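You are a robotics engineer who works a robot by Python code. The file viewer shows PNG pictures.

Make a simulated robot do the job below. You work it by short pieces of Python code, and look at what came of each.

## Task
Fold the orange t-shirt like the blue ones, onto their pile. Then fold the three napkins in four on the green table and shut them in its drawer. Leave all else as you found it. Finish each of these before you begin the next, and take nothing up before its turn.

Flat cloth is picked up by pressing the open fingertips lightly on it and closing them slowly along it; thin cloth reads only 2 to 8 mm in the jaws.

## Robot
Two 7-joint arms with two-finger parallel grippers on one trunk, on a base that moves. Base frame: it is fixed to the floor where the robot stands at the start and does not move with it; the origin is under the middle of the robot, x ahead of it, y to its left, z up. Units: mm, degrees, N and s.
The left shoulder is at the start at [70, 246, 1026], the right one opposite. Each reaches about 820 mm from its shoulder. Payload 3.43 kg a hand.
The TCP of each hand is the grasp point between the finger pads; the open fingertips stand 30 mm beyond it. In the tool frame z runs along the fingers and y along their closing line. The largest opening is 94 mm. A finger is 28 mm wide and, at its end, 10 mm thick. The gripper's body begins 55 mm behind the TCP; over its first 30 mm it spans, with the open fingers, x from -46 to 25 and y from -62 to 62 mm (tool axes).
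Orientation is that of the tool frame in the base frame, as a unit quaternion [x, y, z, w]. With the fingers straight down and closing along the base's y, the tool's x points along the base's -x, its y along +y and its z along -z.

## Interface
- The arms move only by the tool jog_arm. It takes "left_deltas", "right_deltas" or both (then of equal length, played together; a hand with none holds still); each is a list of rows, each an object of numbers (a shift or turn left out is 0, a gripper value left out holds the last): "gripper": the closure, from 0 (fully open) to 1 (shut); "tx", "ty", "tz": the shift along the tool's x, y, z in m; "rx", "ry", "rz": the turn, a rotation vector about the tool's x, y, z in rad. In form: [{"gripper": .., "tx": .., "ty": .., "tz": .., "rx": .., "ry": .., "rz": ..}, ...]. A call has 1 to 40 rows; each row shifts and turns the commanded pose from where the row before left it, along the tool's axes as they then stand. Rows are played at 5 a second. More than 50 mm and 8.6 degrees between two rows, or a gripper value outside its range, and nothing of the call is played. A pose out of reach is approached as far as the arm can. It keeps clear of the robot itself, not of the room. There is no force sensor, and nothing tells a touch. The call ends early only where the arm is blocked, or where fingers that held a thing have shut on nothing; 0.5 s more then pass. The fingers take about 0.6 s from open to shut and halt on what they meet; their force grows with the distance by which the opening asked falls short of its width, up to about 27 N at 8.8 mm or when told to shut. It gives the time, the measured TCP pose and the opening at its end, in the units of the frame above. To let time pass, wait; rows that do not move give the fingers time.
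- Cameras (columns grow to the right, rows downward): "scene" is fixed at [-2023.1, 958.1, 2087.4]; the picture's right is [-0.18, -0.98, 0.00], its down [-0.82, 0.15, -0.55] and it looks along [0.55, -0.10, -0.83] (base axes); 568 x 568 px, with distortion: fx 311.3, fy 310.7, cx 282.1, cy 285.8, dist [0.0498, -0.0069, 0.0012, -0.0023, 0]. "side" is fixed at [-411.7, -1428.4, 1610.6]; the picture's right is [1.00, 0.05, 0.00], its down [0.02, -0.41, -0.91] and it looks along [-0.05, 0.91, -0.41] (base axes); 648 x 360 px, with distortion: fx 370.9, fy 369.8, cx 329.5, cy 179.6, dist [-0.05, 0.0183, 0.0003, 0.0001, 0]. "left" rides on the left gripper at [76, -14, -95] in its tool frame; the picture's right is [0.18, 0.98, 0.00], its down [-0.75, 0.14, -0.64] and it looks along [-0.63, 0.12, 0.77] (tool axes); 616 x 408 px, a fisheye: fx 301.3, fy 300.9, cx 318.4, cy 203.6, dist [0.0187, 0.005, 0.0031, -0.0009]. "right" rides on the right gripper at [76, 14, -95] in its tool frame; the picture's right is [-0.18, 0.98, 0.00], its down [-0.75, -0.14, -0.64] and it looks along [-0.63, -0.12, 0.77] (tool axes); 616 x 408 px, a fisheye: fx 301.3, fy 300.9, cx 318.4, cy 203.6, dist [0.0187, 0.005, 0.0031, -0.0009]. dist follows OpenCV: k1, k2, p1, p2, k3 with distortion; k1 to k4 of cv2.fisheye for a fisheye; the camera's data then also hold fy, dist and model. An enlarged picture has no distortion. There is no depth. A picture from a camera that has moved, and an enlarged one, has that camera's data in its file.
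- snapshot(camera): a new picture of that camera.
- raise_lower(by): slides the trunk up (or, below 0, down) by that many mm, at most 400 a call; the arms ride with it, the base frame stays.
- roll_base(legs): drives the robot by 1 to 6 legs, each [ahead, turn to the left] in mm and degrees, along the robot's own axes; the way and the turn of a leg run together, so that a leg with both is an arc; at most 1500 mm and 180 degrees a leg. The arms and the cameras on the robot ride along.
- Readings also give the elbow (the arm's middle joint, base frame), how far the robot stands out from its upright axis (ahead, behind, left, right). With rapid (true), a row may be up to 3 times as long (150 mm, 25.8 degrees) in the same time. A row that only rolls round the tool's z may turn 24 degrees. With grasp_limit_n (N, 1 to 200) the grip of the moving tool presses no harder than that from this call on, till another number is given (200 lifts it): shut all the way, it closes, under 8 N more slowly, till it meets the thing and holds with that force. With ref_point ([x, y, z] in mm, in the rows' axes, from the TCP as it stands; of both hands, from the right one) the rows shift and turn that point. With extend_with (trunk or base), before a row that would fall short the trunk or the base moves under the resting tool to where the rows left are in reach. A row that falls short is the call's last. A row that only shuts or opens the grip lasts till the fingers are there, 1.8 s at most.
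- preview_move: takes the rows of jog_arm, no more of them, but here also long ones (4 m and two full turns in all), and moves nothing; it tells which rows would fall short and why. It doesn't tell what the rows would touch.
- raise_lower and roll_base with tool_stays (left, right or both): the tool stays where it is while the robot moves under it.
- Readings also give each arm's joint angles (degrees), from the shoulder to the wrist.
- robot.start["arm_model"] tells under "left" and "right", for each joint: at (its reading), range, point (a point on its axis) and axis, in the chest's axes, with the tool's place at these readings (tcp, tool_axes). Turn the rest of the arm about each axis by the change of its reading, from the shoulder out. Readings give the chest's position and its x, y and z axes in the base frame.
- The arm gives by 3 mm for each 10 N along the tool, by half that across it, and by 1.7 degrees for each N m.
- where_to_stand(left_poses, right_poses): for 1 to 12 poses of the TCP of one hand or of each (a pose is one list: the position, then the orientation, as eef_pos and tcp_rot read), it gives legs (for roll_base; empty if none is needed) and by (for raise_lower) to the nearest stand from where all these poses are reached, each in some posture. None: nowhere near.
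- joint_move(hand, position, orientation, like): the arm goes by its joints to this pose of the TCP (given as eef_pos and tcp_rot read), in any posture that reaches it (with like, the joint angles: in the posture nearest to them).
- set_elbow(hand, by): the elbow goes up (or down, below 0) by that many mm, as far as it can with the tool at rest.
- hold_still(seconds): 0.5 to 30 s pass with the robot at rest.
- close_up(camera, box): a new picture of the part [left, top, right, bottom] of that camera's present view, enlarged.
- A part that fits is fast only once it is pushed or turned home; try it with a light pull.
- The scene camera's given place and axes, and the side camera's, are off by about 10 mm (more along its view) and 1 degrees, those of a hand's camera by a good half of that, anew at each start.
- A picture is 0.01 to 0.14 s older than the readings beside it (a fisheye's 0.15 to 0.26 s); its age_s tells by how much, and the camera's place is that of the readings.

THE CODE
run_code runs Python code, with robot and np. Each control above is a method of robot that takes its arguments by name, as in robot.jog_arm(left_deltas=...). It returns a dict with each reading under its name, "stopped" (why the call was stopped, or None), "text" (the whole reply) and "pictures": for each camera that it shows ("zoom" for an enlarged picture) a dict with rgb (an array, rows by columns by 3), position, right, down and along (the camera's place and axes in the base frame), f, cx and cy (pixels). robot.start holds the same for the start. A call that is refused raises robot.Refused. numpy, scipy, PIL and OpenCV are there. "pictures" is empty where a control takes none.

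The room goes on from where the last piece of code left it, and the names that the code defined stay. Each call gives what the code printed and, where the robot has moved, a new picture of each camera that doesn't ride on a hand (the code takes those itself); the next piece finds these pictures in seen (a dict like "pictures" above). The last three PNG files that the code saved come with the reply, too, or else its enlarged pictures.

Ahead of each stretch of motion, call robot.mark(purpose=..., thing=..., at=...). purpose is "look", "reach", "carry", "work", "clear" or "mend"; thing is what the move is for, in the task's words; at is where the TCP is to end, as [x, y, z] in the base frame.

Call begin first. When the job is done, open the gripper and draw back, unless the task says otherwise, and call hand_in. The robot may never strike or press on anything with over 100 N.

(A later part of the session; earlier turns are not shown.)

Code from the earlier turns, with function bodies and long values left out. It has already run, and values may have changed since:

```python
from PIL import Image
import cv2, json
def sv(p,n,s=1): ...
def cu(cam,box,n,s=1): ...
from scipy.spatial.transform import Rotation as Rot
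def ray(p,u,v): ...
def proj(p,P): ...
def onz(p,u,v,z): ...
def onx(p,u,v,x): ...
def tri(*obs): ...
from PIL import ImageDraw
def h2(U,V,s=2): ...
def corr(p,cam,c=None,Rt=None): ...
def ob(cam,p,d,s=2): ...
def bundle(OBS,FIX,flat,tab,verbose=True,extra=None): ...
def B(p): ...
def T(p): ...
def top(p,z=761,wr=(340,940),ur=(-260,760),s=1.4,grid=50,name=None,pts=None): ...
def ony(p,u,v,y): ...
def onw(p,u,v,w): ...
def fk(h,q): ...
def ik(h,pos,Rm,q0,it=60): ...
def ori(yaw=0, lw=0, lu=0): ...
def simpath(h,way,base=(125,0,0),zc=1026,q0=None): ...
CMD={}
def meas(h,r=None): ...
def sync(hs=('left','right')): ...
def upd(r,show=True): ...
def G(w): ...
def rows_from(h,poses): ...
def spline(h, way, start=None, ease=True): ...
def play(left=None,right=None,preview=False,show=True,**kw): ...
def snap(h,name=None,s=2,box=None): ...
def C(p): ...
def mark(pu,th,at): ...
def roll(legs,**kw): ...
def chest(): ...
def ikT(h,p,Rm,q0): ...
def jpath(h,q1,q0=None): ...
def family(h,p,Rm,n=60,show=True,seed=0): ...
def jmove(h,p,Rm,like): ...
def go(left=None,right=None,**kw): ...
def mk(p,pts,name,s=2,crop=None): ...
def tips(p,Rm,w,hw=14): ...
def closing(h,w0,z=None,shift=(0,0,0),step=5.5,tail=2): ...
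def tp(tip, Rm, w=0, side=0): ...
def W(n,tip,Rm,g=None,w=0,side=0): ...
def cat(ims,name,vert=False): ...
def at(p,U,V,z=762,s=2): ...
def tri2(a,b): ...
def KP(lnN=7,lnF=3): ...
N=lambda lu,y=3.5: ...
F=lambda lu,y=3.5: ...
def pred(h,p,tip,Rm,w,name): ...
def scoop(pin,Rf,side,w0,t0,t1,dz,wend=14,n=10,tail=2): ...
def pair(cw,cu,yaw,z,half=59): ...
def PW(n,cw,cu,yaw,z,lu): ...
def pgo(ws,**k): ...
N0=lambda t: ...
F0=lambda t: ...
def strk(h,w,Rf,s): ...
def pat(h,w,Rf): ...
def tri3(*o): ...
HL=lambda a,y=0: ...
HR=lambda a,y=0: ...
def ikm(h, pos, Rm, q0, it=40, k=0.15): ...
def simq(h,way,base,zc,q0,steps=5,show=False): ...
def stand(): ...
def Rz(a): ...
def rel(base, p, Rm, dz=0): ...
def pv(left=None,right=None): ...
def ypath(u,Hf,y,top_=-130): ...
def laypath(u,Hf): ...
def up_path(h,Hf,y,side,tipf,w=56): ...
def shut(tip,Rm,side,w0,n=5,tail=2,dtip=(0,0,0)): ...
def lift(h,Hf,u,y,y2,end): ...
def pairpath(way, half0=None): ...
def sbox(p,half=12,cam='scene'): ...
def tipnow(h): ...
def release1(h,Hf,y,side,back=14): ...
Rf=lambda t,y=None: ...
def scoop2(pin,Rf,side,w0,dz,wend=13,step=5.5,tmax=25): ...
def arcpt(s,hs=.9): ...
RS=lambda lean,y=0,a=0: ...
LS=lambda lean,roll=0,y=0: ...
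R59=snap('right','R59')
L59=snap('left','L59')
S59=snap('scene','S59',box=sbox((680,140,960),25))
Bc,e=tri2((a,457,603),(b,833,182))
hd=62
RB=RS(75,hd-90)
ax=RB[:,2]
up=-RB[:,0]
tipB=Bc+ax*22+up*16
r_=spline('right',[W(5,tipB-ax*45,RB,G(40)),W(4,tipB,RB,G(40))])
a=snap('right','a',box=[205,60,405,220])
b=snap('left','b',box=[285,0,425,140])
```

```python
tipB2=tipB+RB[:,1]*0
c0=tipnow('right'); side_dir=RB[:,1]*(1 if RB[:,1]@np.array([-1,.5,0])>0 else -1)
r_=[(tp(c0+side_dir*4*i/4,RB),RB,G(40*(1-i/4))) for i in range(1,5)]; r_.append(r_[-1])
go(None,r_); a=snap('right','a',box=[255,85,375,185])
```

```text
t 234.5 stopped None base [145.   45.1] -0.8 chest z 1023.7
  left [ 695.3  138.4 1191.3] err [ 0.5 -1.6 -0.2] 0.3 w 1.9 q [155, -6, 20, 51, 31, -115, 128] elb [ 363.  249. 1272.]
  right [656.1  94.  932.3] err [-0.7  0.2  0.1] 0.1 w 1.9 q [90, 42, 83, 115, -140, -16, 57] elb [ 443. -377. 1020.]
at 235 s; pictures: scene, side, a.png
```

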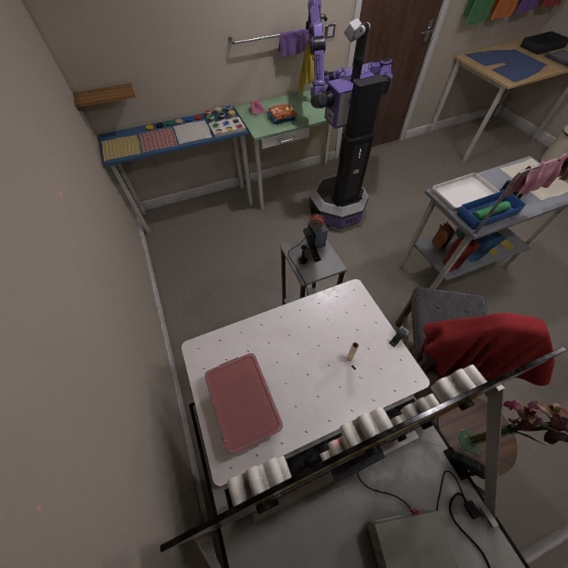

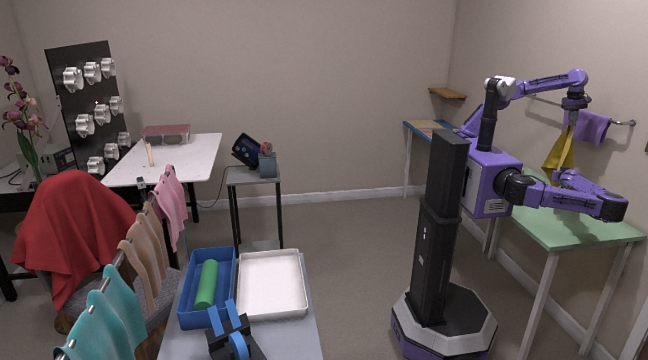

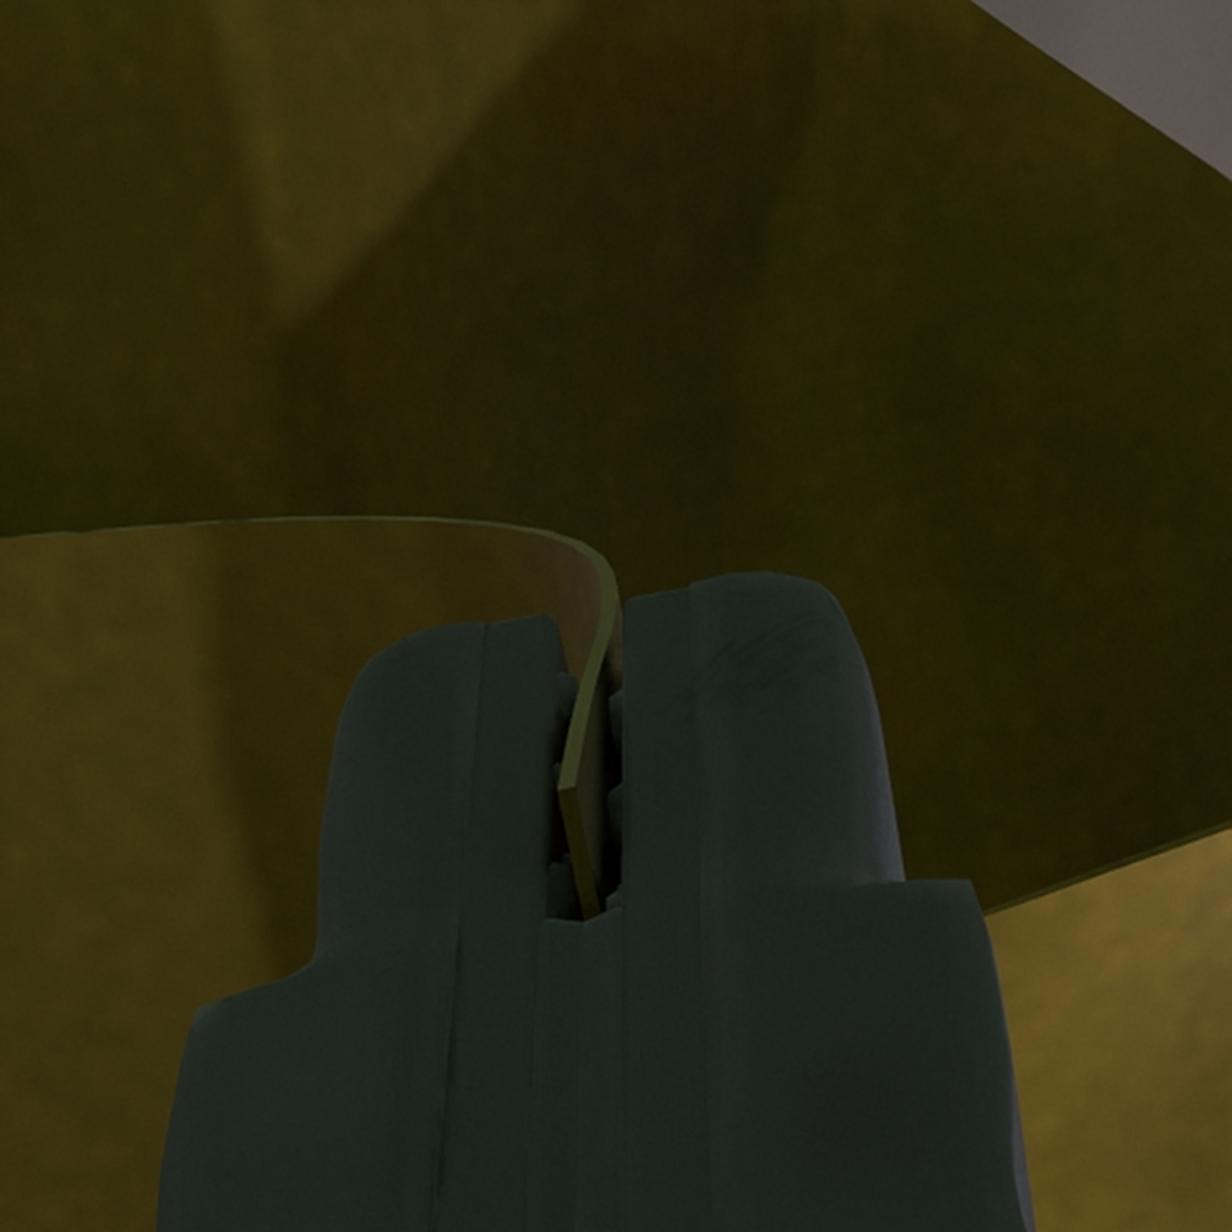

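```python
NH=lambda t,y=0,a=-5:Rz(y)@ori(0,a,0)@Rot.from_rotvec([0,0,0]).as_matrix() if t==0 else Rz(y)@Rot.from_rotvec([np.radians(-t),0,0]).as_matrix()@ori(0,a,0)
FH=lambda t,y=0,a=4:Rz(y)@Rot.from_rotvec([np.radians(-t),0,0]).as_matrix()@ori(180,a,0)
NH=lambda t,y=0,a=-5:Rz(y)@Rot.from_rotvec([np.radians(-t),0,0]).as_matrix()@ori(0,a,0)
def testplan(base,w0,uR,first=True,tilt=25):
    uL=uR+275; Lw=[];Rw=[]
    def add(pl,Rl,pr,Rr): Lw.append((*rel(base,tp(pl,Rl),Rl),None)); Rw.append((*rel(base,tp(pr,Rr),Rr),None))
    if first:
        add((w0-30,uL-22,1045),LS(55),(w0-30,uR+16,1035),HR(-15))
        add((w0+165,uL-22,885),LS(45),(w0+165,uR+16,880),HR(-12))
        add((w0+14,uL-22,770),ori(0,0,28),(w0+20,uR+16,770),HR(-28))
    add((w0,uR+120,830),NH(0),(w0+100,uR+16,830),ori(135))
    add((w0+16,uR+14,759),NH(0),(w0+115,uR+14,759),FH(0))
    add((w0+16,uR+137,855),NH(8,0,-10),(w0+115,uR+137,855),FH(8,0,0))
    add((w0+16,uL-33,772),NH(tilt,0,-14),(w0+115,uL-33,772),FH(tilt,0,-4))
    t=pv(Lw,Rw)['text']; return t[:260]
for base,w0,uR in[((145,45,0),560,-125),((145,45,0),470,-125),((145,45,20),560,20),((145,45,22),665,30),((220,65,20),665,30),((240,50,25),665,30),((240,45,0),640,-125)]:
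    print(base,w0,uR,testplan(base,w0,uR))
```

```text
(145, 45, 0) 560 -125 every row is in reach
(145, 45, 0) 470 -125 left hand would fall short: row 7 (row 7: joint 4 at its end (1 is at the shoulder); short by 24.0 mm and 3.0 degrees; the last pose is in reach with the trunk moved by 50.0 mm; with extend_with the robot looks for a place from which the rows are in reach)
rig
(145, 45, 20) 560 20 right hand would fall short: row 7 (row 7: joint 2 at its end (1 is at the shoulder); short by 12.0 mm and 1.0 degrees; no clear posture reaches the last pose from here; it does with the base 100.0 mm ahead and 0.0 to the left; it does with the tool turned by 
(145, 45, 22) 665 30 left hand would fall short: row 2, 3, 5 (row 2: the arm is stretched; short by 146.0 mm and 6.0 degrees; another posture of the arm reaches the last pose; with extend_with the robot looks for a place from which the rows are in reach)
right hand would fall shor
(220, 65, 20) 665 30 left hand would fall short: row 2, 3 (row 2: the arm is stretched; short by 21.0 mm and 1.0 degrees; another posture of the arm reaches the last pose; with extend_with the robot looks for a place from which the rows are in reach)
right hand would fall short: r
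(240, 50, 25) 665 30 left hand would fall short: row 2, 3, 4 (row 2: the arm is stretched; short by 29.0 mm and 1.0 degrees; the last pose is in reach with the trunk moved by -50.0 mm; with extend_with the robot looks for a place from which the rows are in reach)
(240, 45, 0) 640 -125 every row is in reach
at 235 s; pictures: scene, side
```

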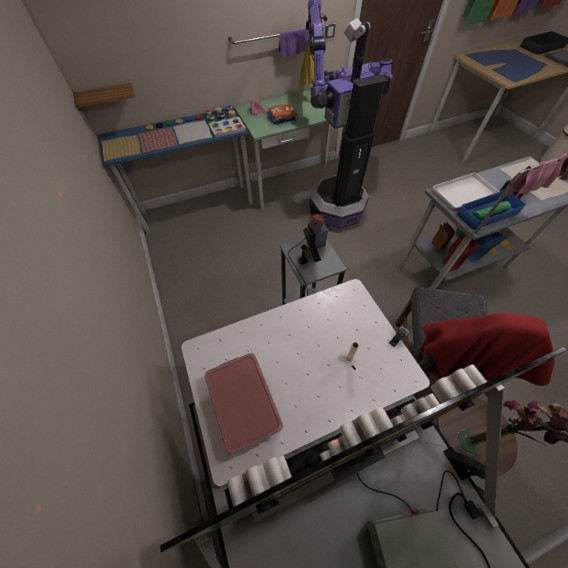

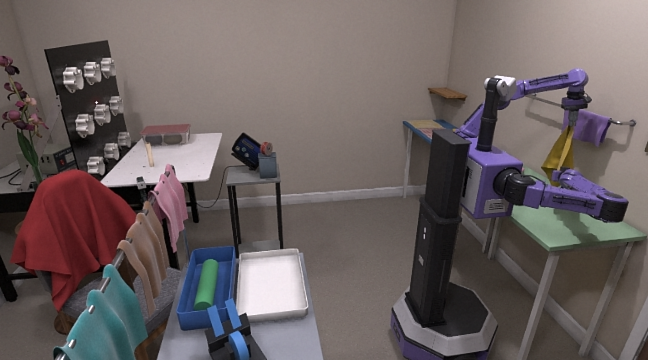

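```python
cL=np.array([13.,0,7]); cR=np.array([16.,0,8])
def cpos(h,c): p,Rm=CMD[h]; return p+Rm@c
def Wc(n,c,Rm,off,g=None): return (n,np.array(c,float)-Rm@off,Rm,g)
O0=cpos('left',cL); B0=cpos('right',cR); print(O0,B0,np.linalg.norm(O0-B0))
Lw=[];Rw=[]
for n,Op,th,dw,Rl,Rr in[(5,(665,140,1183),58,-25,ori(78,-7,12),RS(55,-20,-3)),(5,(610,146,1170),35,-12,ori(86,-3,30),RS(33,-10,-6)),(5,(555,150,1125),12,-3,ori(90,0,48),RS(12,-3,-10)),(5,(520,150,1080),0,0,LS(56),HR(-12))]:
    Op=np.array(Op,float); Bp=Op+[dw,-267*np.cos(np.radians(th)),-267*np.sin(np.radians(th))]
    Lw.append(Wc(n,Op,Rl,cL)); Rw.append(Wc(n,Bp,Rr,cR))
l=spline('left',Lw); r_=spline('right',Rw)
print([round(np.linalg.norm(x[0]+x[1]@cL-y[0]-y[1]@cR)) for x,y in zip(l,r_)])
play(l,r_,preview=True)
```

```text
[ 691.6  127.8 1183.9] [658.5  97.  914.7] 272.9571541675246
[271, 269, 267, 267, 268, 268, 268, 268, 267, 267, 267, 266, 266, 267, 267, 266, 266, 266, 267, 267]
left_deltas 20 rows, max 16.2 4.1
right_deltas 20 rows, max 24.2 4.7
every row is in reach
at 235 s; pictures: scene, side
```

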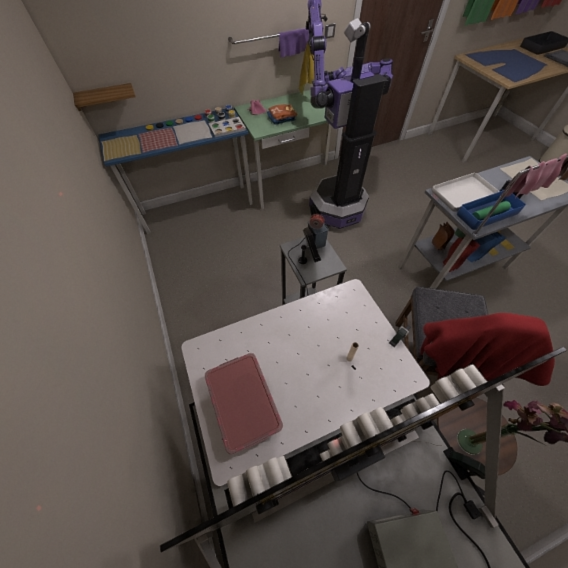

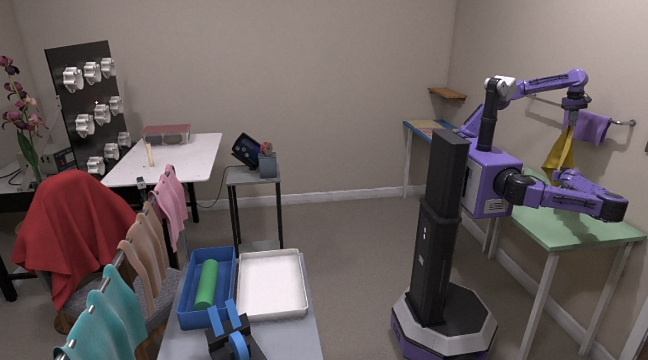

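```python
mark('mend','yellow napkin',(570,120,1085))
go(l,r_)
roll([[57,14.8]])
```

```text
t 240.1 stopped None base [145.   45.1] -0.8 chest z 1023.9
  left [ 520.6  163.  1073. ] err [ 0.6 -0.1 -0.1] 0.1 w 1.9 q [160, 68, 43, 125, -1, -65, 145] elb [ 282.  551. 1134.]
  right [ 517.7 -100.4 1088. ] err [-0.7  0.6  0.2] 0.3 w 1.9 q [151, 46, 71, 117, -16, -112, 11] elb [ 324. -394. 1212.]
t 242.1 stopped None base [201.2  51.9] 14.2 chest z 1023.9
  left [ 534.5  262.2 1073.3] err [0. 0. 0.] 0.0 w 1.9 q [160, 68, 43, 125, -1, -65, 145] elb [ 204.  576. 1135.]
  right [ 600.     7.2 1088.1] err [0. 0. 0.] 0.0 w 1.9 q [151, 46, 71, 116, -16, -112, 11] elb [ 487. -325. 1213.]
at 242 s; pictures: scene, side
```

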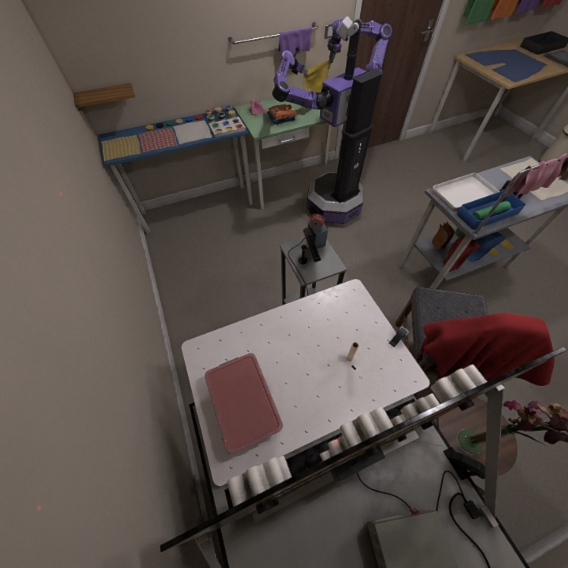

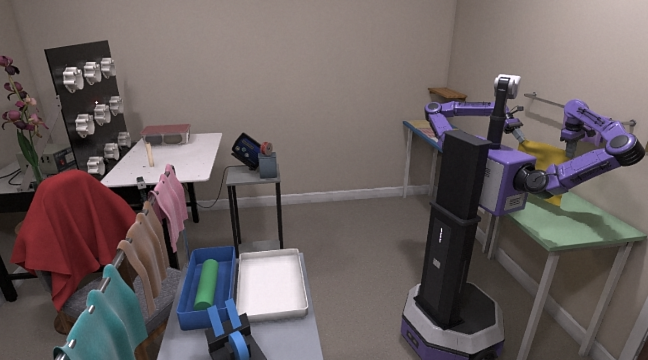

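```python
R60=snap('right','R60'); L60=snap('left','L60'); D60=snap('side','D60',box=[510,120,620,230])
```

```text
at 245 s; pictures: R60.png, L60.png, D60.png
```

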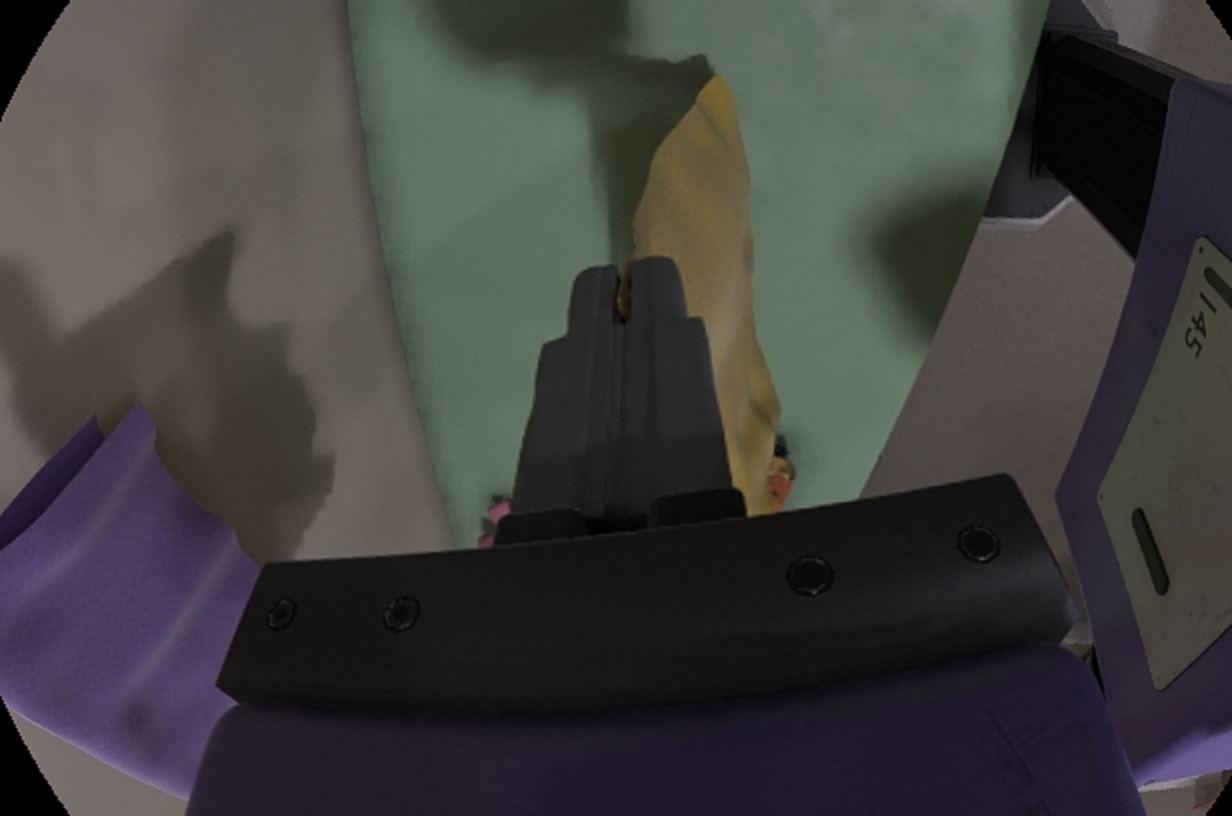

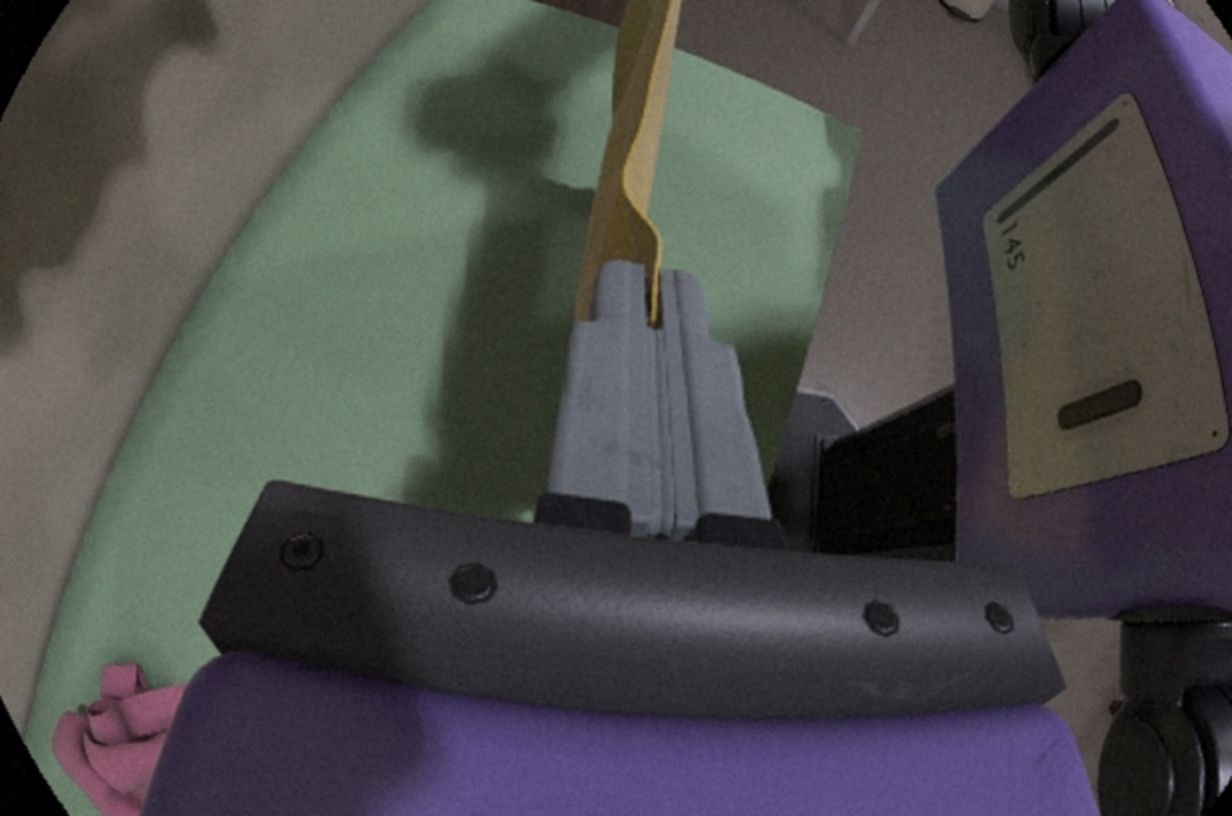

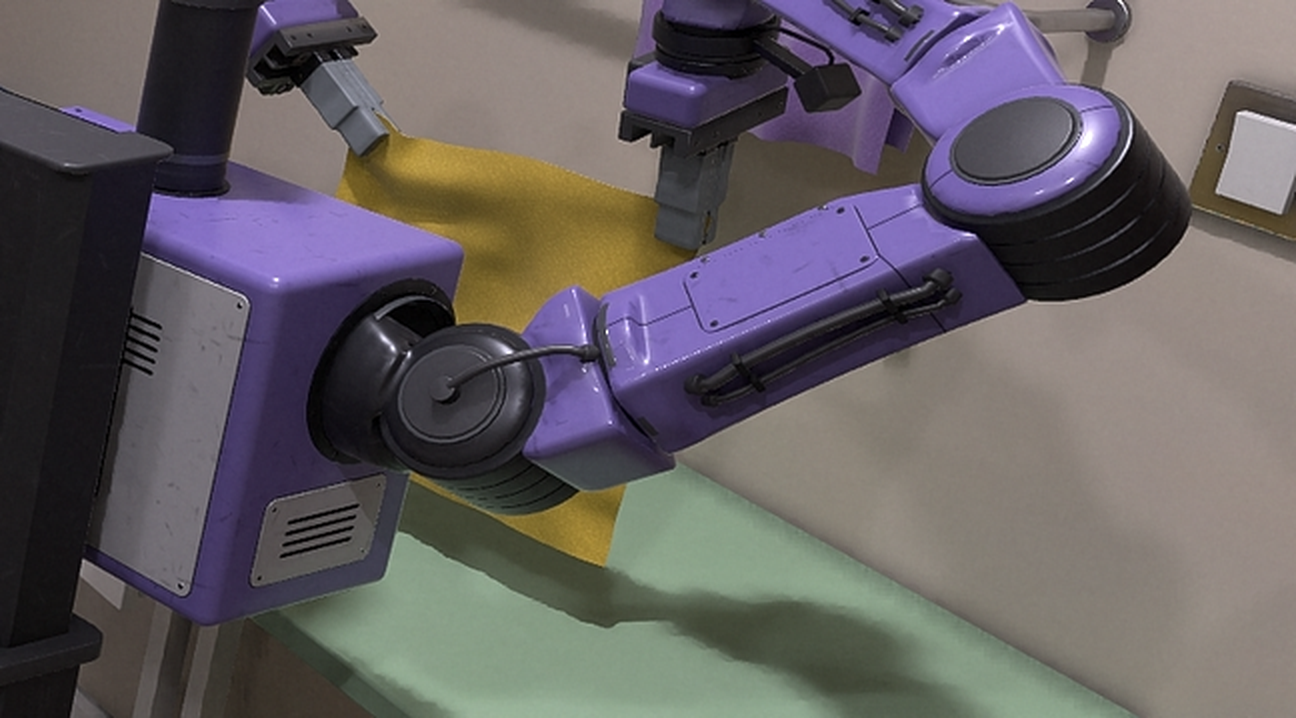

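```python
FR=list(stand())
def P_(x,y,z): return Rz(FR[2])@np.array([x,y,z],float)+[FR[0],FR[1],0]
def R_(Rm): return Rz(FR[2])@Rm
def loc(p): return (Rz(-FR[2])@(np.array(p,float)-[FR[0],FR[1],0])).round(1)
def atl(p,U,V,z=761): return loc(at(p,U,V,z))
def slerp(A,Bq,s): return Rot.from_rotvec(Rot.from_matrix(Bq@A.T).as_rotvec()*s).as_matrix()@A
def topl(p,z,xr,yr,s=3,grid=20,name=None):
    xs=np.arange(xr[1],xr[0],-1/s); ys=np.arange(yr[1],yr[0],-1/s); X,Y=np.meshgrid(xs,ys,indexing='ij')
    Q=B(np.stack([X,Y,np.full_like(X,z)],-1)@Rz(FR[2]).T+[FR[0],FR[1],0]); p=C(p)
    uv=proj(p,Q).astype(np.float32); im=cv2.remap(p['rgb'],uv[...,0],uv[...,1],cv2.INTER_CUBIC); im[((Q-np.array(p['position']))@np.array(p['along']))<0]=0
    im=Image.fromarray(im).convert('RGBA'); ov=Image.new('RGBA',im.size,(0,0,0,0)); d=ImageDraw.Draw(ov)
    for x in range(int(np.ceil(xr[0]/grid))*grid,int(xr[1])+1,grid): v=(xr[1]-x)*s; d.line([(0,v),(im.width,v)],fill=(255,255,255,60)); d.text((2,v),str(x),fill=(255,255,0,255),font_size=13)
    for y in range(int(np.ceil(yr[0]/grid))*grid,int(yr[1])+1,grid): u=(yr[1]-y)*s; d.line([(u,0),(u,im.height)],fill=(255,255,255,60)); d.text((u+2,2),str(y),fill=(255,255,0,255),font_size=13)
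    im=Image.alpha_composite(im,ov).convert('RGB')
    if name: im.save(name+'.png')
    return im
print(loc(cpos('left',cL)),loc(cpos('right',cR)),loc(tri2((R60,718,74),(D60,607,566))[0]))
LE=ori(0,0,28); yL,yR=110.,-159.
way=[(3,386,1052,LS(56),-12),(2,407,1035,LS(56),-11),(3,450,1008,LS(55),-10),(4,512,947,LS(52),-8),(4,562,898,LS(50),-8),(3,538,892,slerp(LS(50),LE,.2),-11),(5,482,874,slerp(LS(50),LE,.6),-16)]
l=spline('left',[Wc(n,P_(x,yL,z),R_(Rl),cL) for n,x,z,Rl,a_ in way]); r_=spline('right',[Wc(n,P_(x,yR,z),R_(HR(a_)),cR) for n,x,z,Rl,a_ in way])
mark('work','yellow napkin',P_(482,-25,880))
play(l,r_,preview=True); go(l,r_)
L61=snap('left','L61'); R61=snap('right','R61'); D61=snap('side','D61',box=[525,165,615,235])
```

```text
[ 374.9  109.1 1080.1] [ 377.5 -157.1 1080.2] [ 381.8 -152.1  810.7]
left_deltas 24 rows, max 22.8 7.4
right_deltas 24 rows, max 23.0 1.0
every row is in reach
t 250.7 stopped None base [201.2  51.9] 14.2 chest z 1024.5
  left [650.2 287.4 874.2] err [ 0.5 -1.6 -0.2] 0.3 w 1.9 q [121, 47, 51, 102, -19, -62, 80] elb [ 347.  543. 1120.]
  right [700.8  31.6 881.1] err [-0.6  0.7 -0.6] 0.5 w 1.9 q [123, 44, 62, 118, -63, -83, 4] elb [ 565. -300. 1135.]
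at 251 s; pictures: scene, side, L61.png, R61.png, D61.png
```

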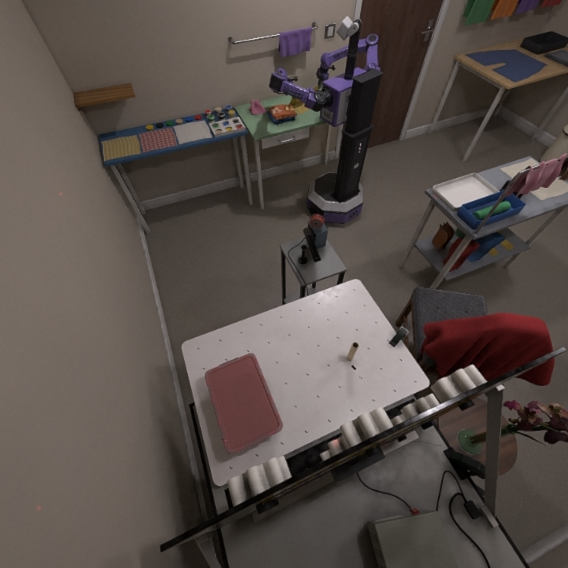

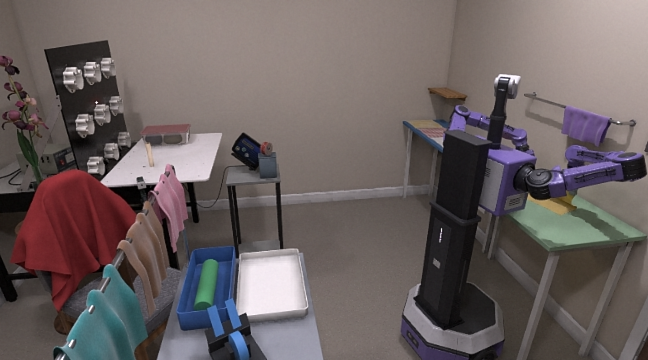

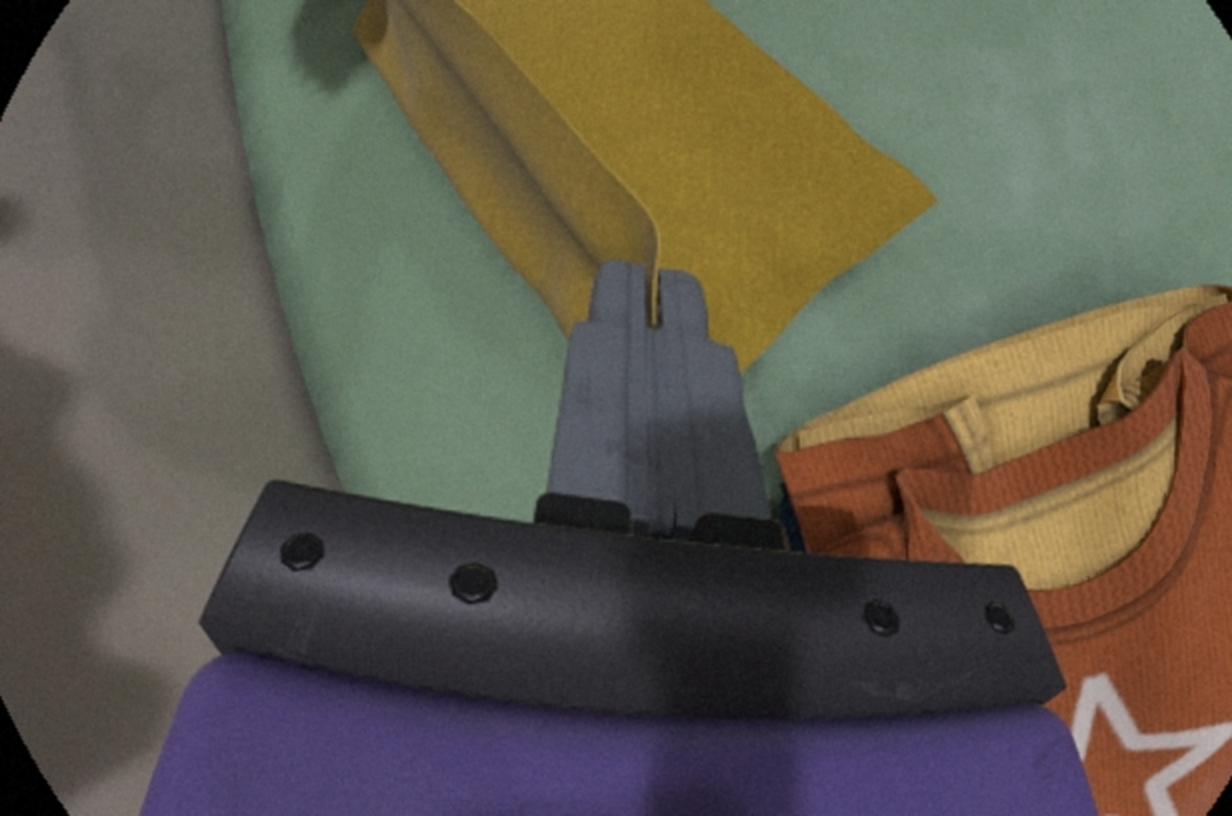

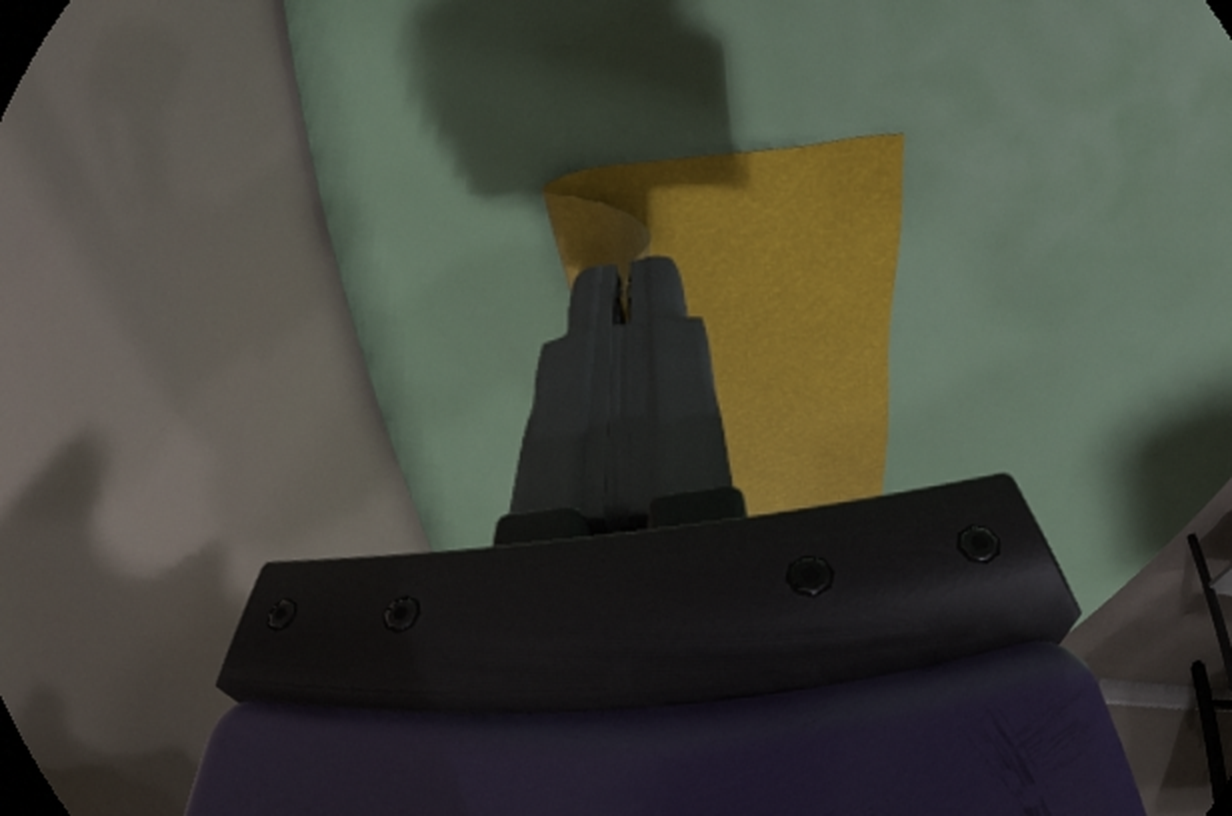

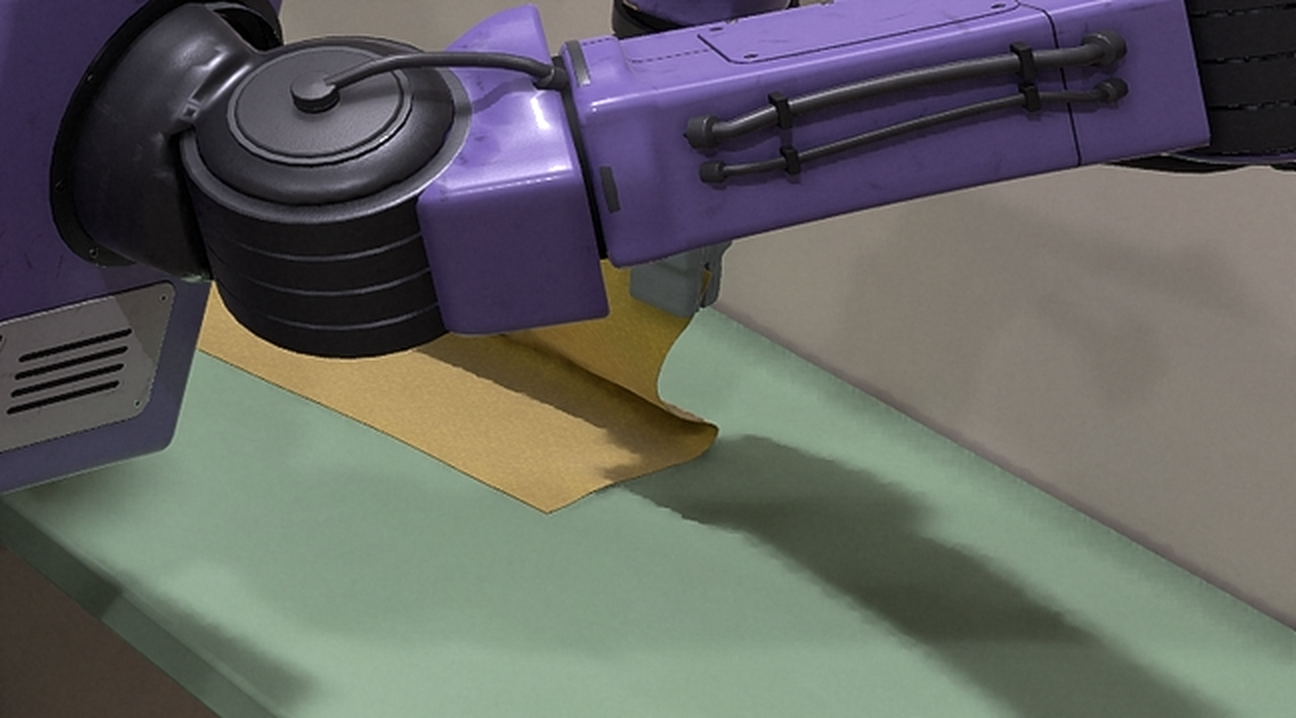

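```python
print(atl(L61,936,201),atl(R61,903,133),atl(D61,549,513)); print(atl(L61,750,368),atl(L61,710,0),atl(R61,620,167),atl(R61,886,490),atl(R61,545,188,772))
cat([topl(L61,761,(360,580),(-200,160),2.2),topl(R61,761,(360,580),(-200,160),2.2)],'tp')
```

```text
[402.2 114.8 761. ] [ 415.3 -156.9  761. ] [ 413.9 -158.   761. ]
[495.9 121.7 761. ] [412.8  -5.9 761. ] [ 518.  -148.5  761. ] [409.7  24.2 761. ] [ 545.2 -147.1  772. ]
at 251 s; pictures: tp.png
```

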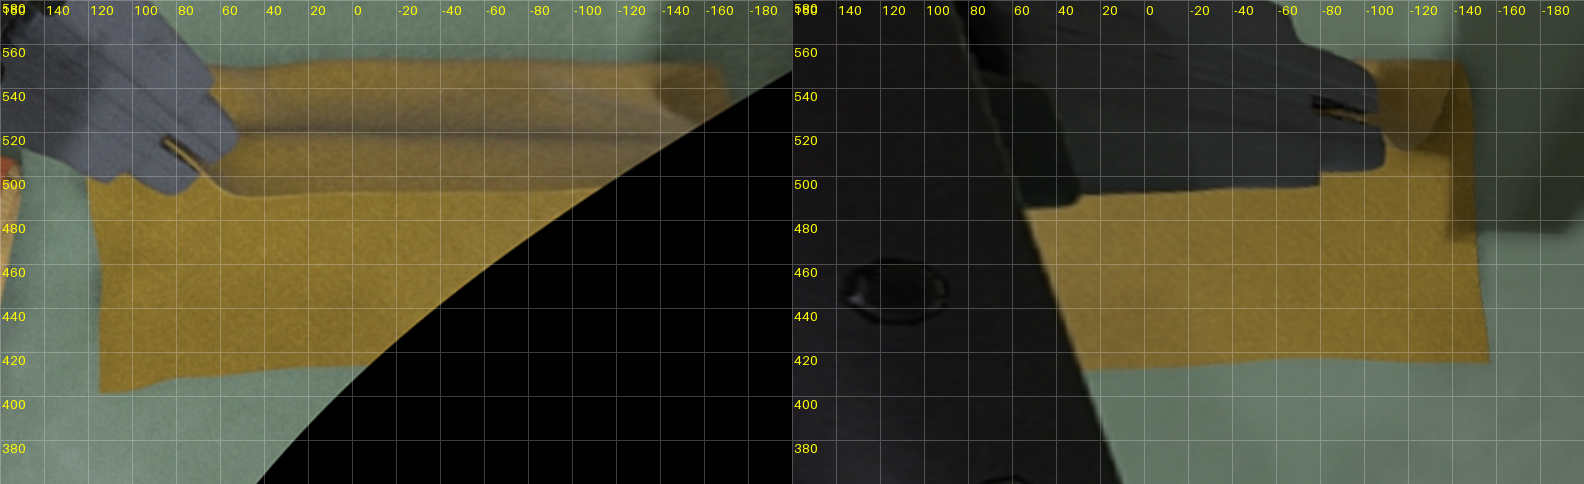

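```python
mark('work','yellow napkin',P_(425,-25,800))
TL=P_(417,90,771); TR=P_(439,-140,772)
l=spline('left',[W(4,P_(447,92,825),R_(slerp(LS(50),ori(3,0,18),.85))),W(3,P_(425,91,792),R_(ori(8,0,15))),W(3,TL,R_(ori(3,0,13)))])
r_=spline('right',[W(4,P_(463,-141,822),R_(HR(-21,1))),W(3,P_(445,-140,792),R_(HR(-25,2))),W(3,TR,R_(HR(-27,2.7)))])
print([round(np.linalg.norm(x[0]+x[1]@cL-y[0]-y[1]@cR)) for x,y in zip(l,r_)])
go(l,r_)
L62=snap('left','L62'); R62=snap('right','R62'); D62=snap('side','D62',box=[535,180,595,225])
```

```text
[266, 262, 258, 256, 254, 253, 253, 252, 252, 252]
t 253.2 stopped None base [201.2  51.9] 14.2 chest z 1024.8
  left [581.3 247.1 801.1] err [-0.4 -0.8  0.9] 0.2 w 1.9 q [126, 36, 45, 120, -52, -54, 81] elb [ 376.  505. 1155.]
  right [647.7  19.9 798.5] err [-0.3  0.  -0.2] 0.2 w 1.9 q [115, 48, 54, 136, -98, -77, 24] elb [ 570. -315. 1099.]
at 253 s; pictures: scene, side, L62.png, R62.png, D62.png
```

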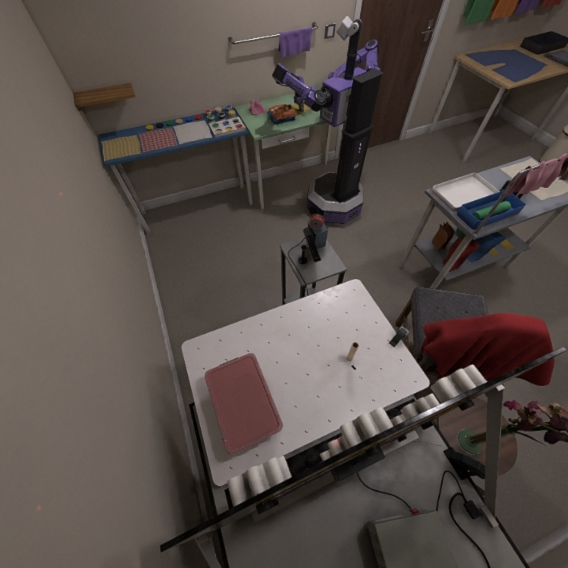

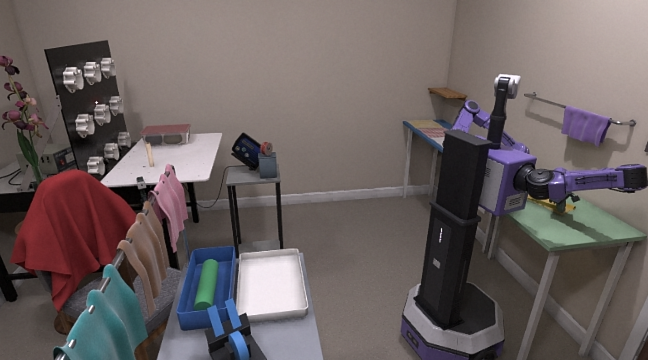

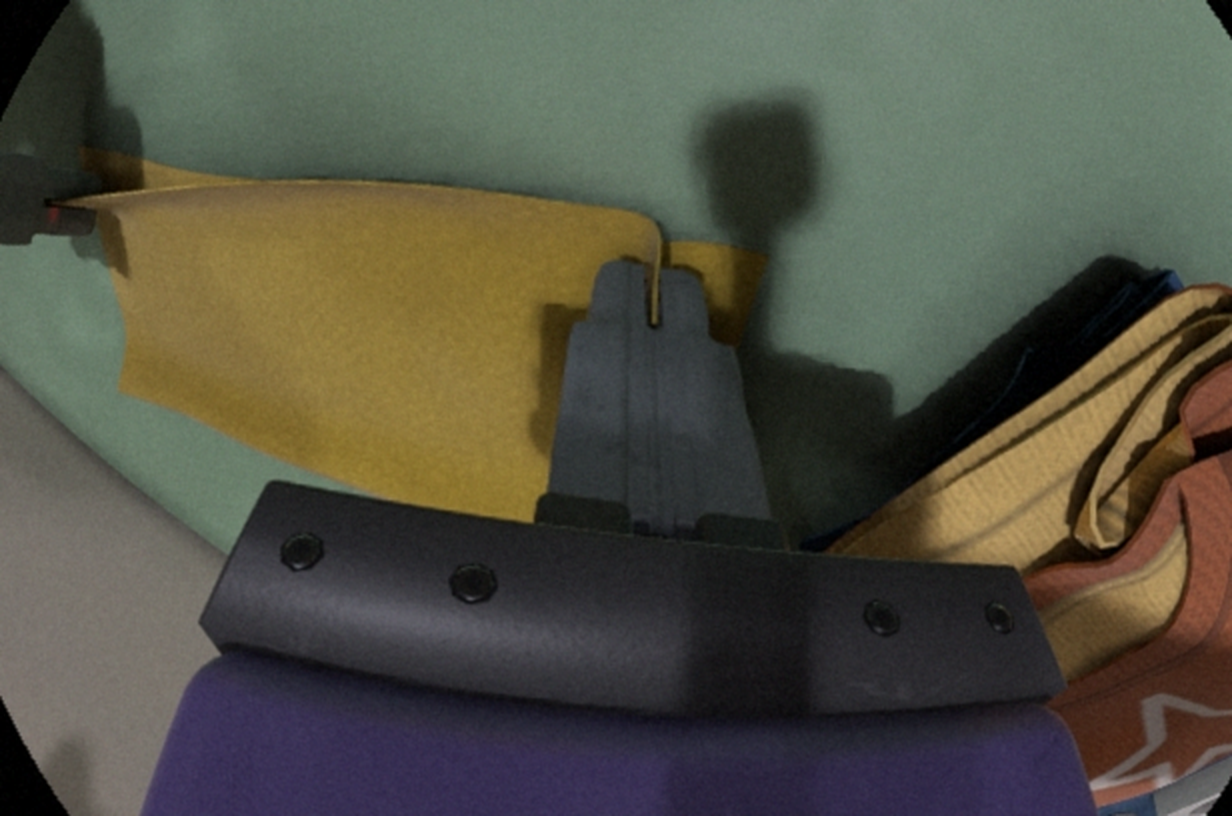

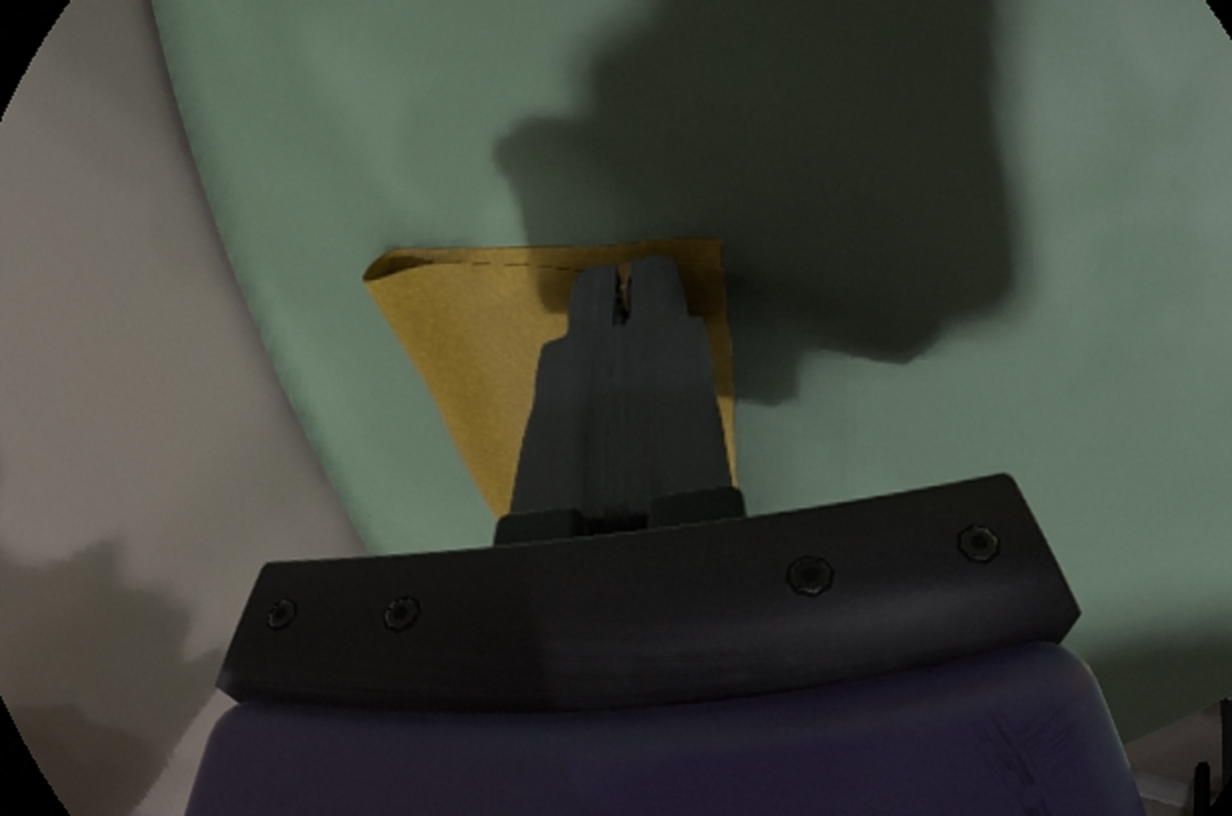

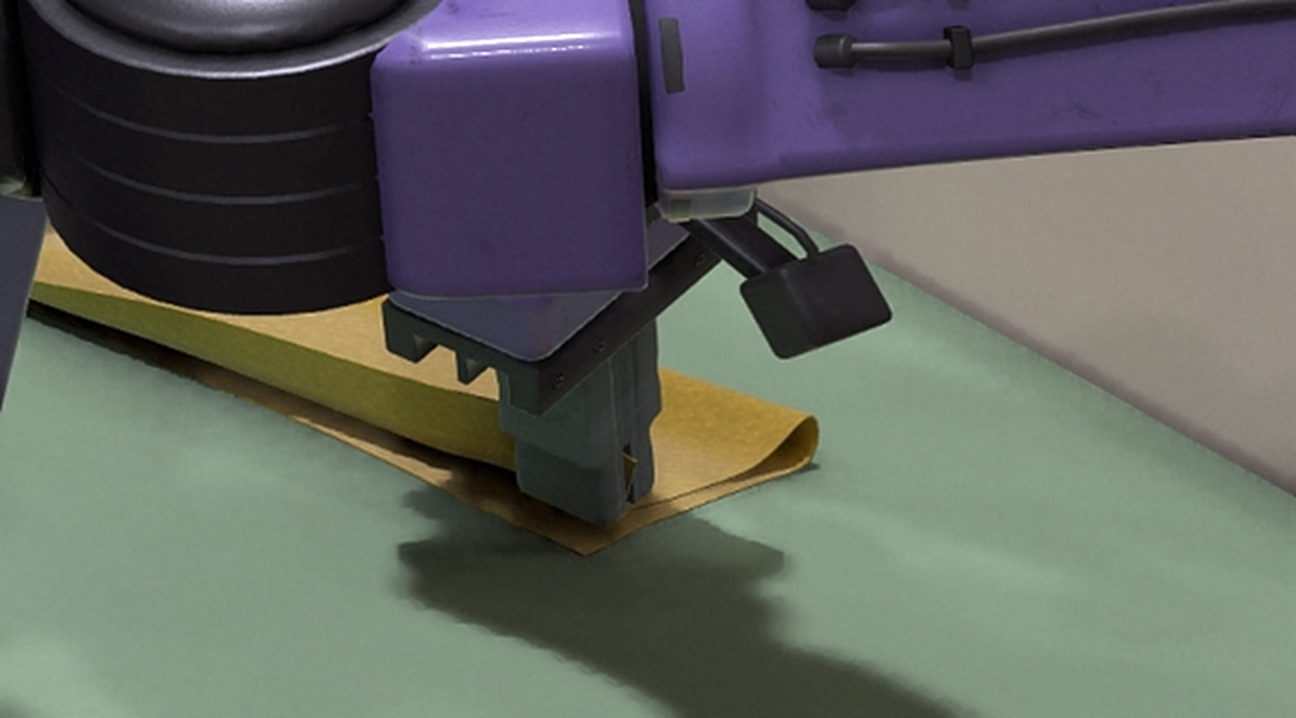

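```python
def release2(h,Rfun,t0,side,d,stroke=16,zu=None,wmax=28,lift=42,shift=(0,0,0)):
    # side: the upper (trailing) finger; d: direction of the free edge
    t=tipnow(h)+np.array(shift,float); zu=t[2] if zu is None else zu; d=np.array(d,float); q=lambda s,z:np.array([*(t+d*s)[:2],z])
    return spline(h,[W(1,q(0,t[2]),Rfun(t0*.8),1.0,2,side),W(2,q(1,t[2]),Rfun(min(t0*.4,10)),G(16),16,side),W(2,q(stroke*.45,zu),Rfun(3),G(wmax),wmax,side),W(2,q(stroke,zu),Rfun(1),G(wmax),wmax,side),W(3,q(stroke,zu+lift),Rfun(0),G(wmax+4),wmax+4,side)])
mark('clear','yellow napkin',P_(420,-25,840))
l=release2('left',lambda t:R_(ori(3,0,t)),13,-1,R_(np.eye(3))@[0,1,0],14,769,24)
r_=release2('right',lambda t:R_(HR(-t,2.7)),27,-1,R_(np.eye(3))@[-1,0,0],16,769,28,shift=R_(np.eye(3))@[0,-3,0])
play(l,r_,preview=True); go(l,r_)
L63=snap('left','L63'); R63=snap('right','R63')
cat([topl(L63,762,(360,580),(-200,160),2.2),topl(R63,762,(360,580),(-200,160),2.2)],'tp')
```

```text
left_deltas 10 rows, max 19.0 2.6
right_deltas 10 rows, max 19.0 5.8
every row is in reach
t 255.8 stopped None base [201.2  51.9] 14.2 chest z 1023.1
  left [576.3 267.3 841.3] err [ 0.5 -1.   0.3] 0.2 w 26.6 q [136, 29, 44, 119, -42, -68, 86] elb [ 369.  475. 1197.]
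  right [630.7  11.7 840.6] err [-0.3 -0.7 -0.4] 0.3 w 31.4 q [122, 45, 59, 123, -51, -86, 2] elb [ 565. -304. 1126.]
at 256 s; pictures: scene, side, L63.png, R63.png, tp.png
```

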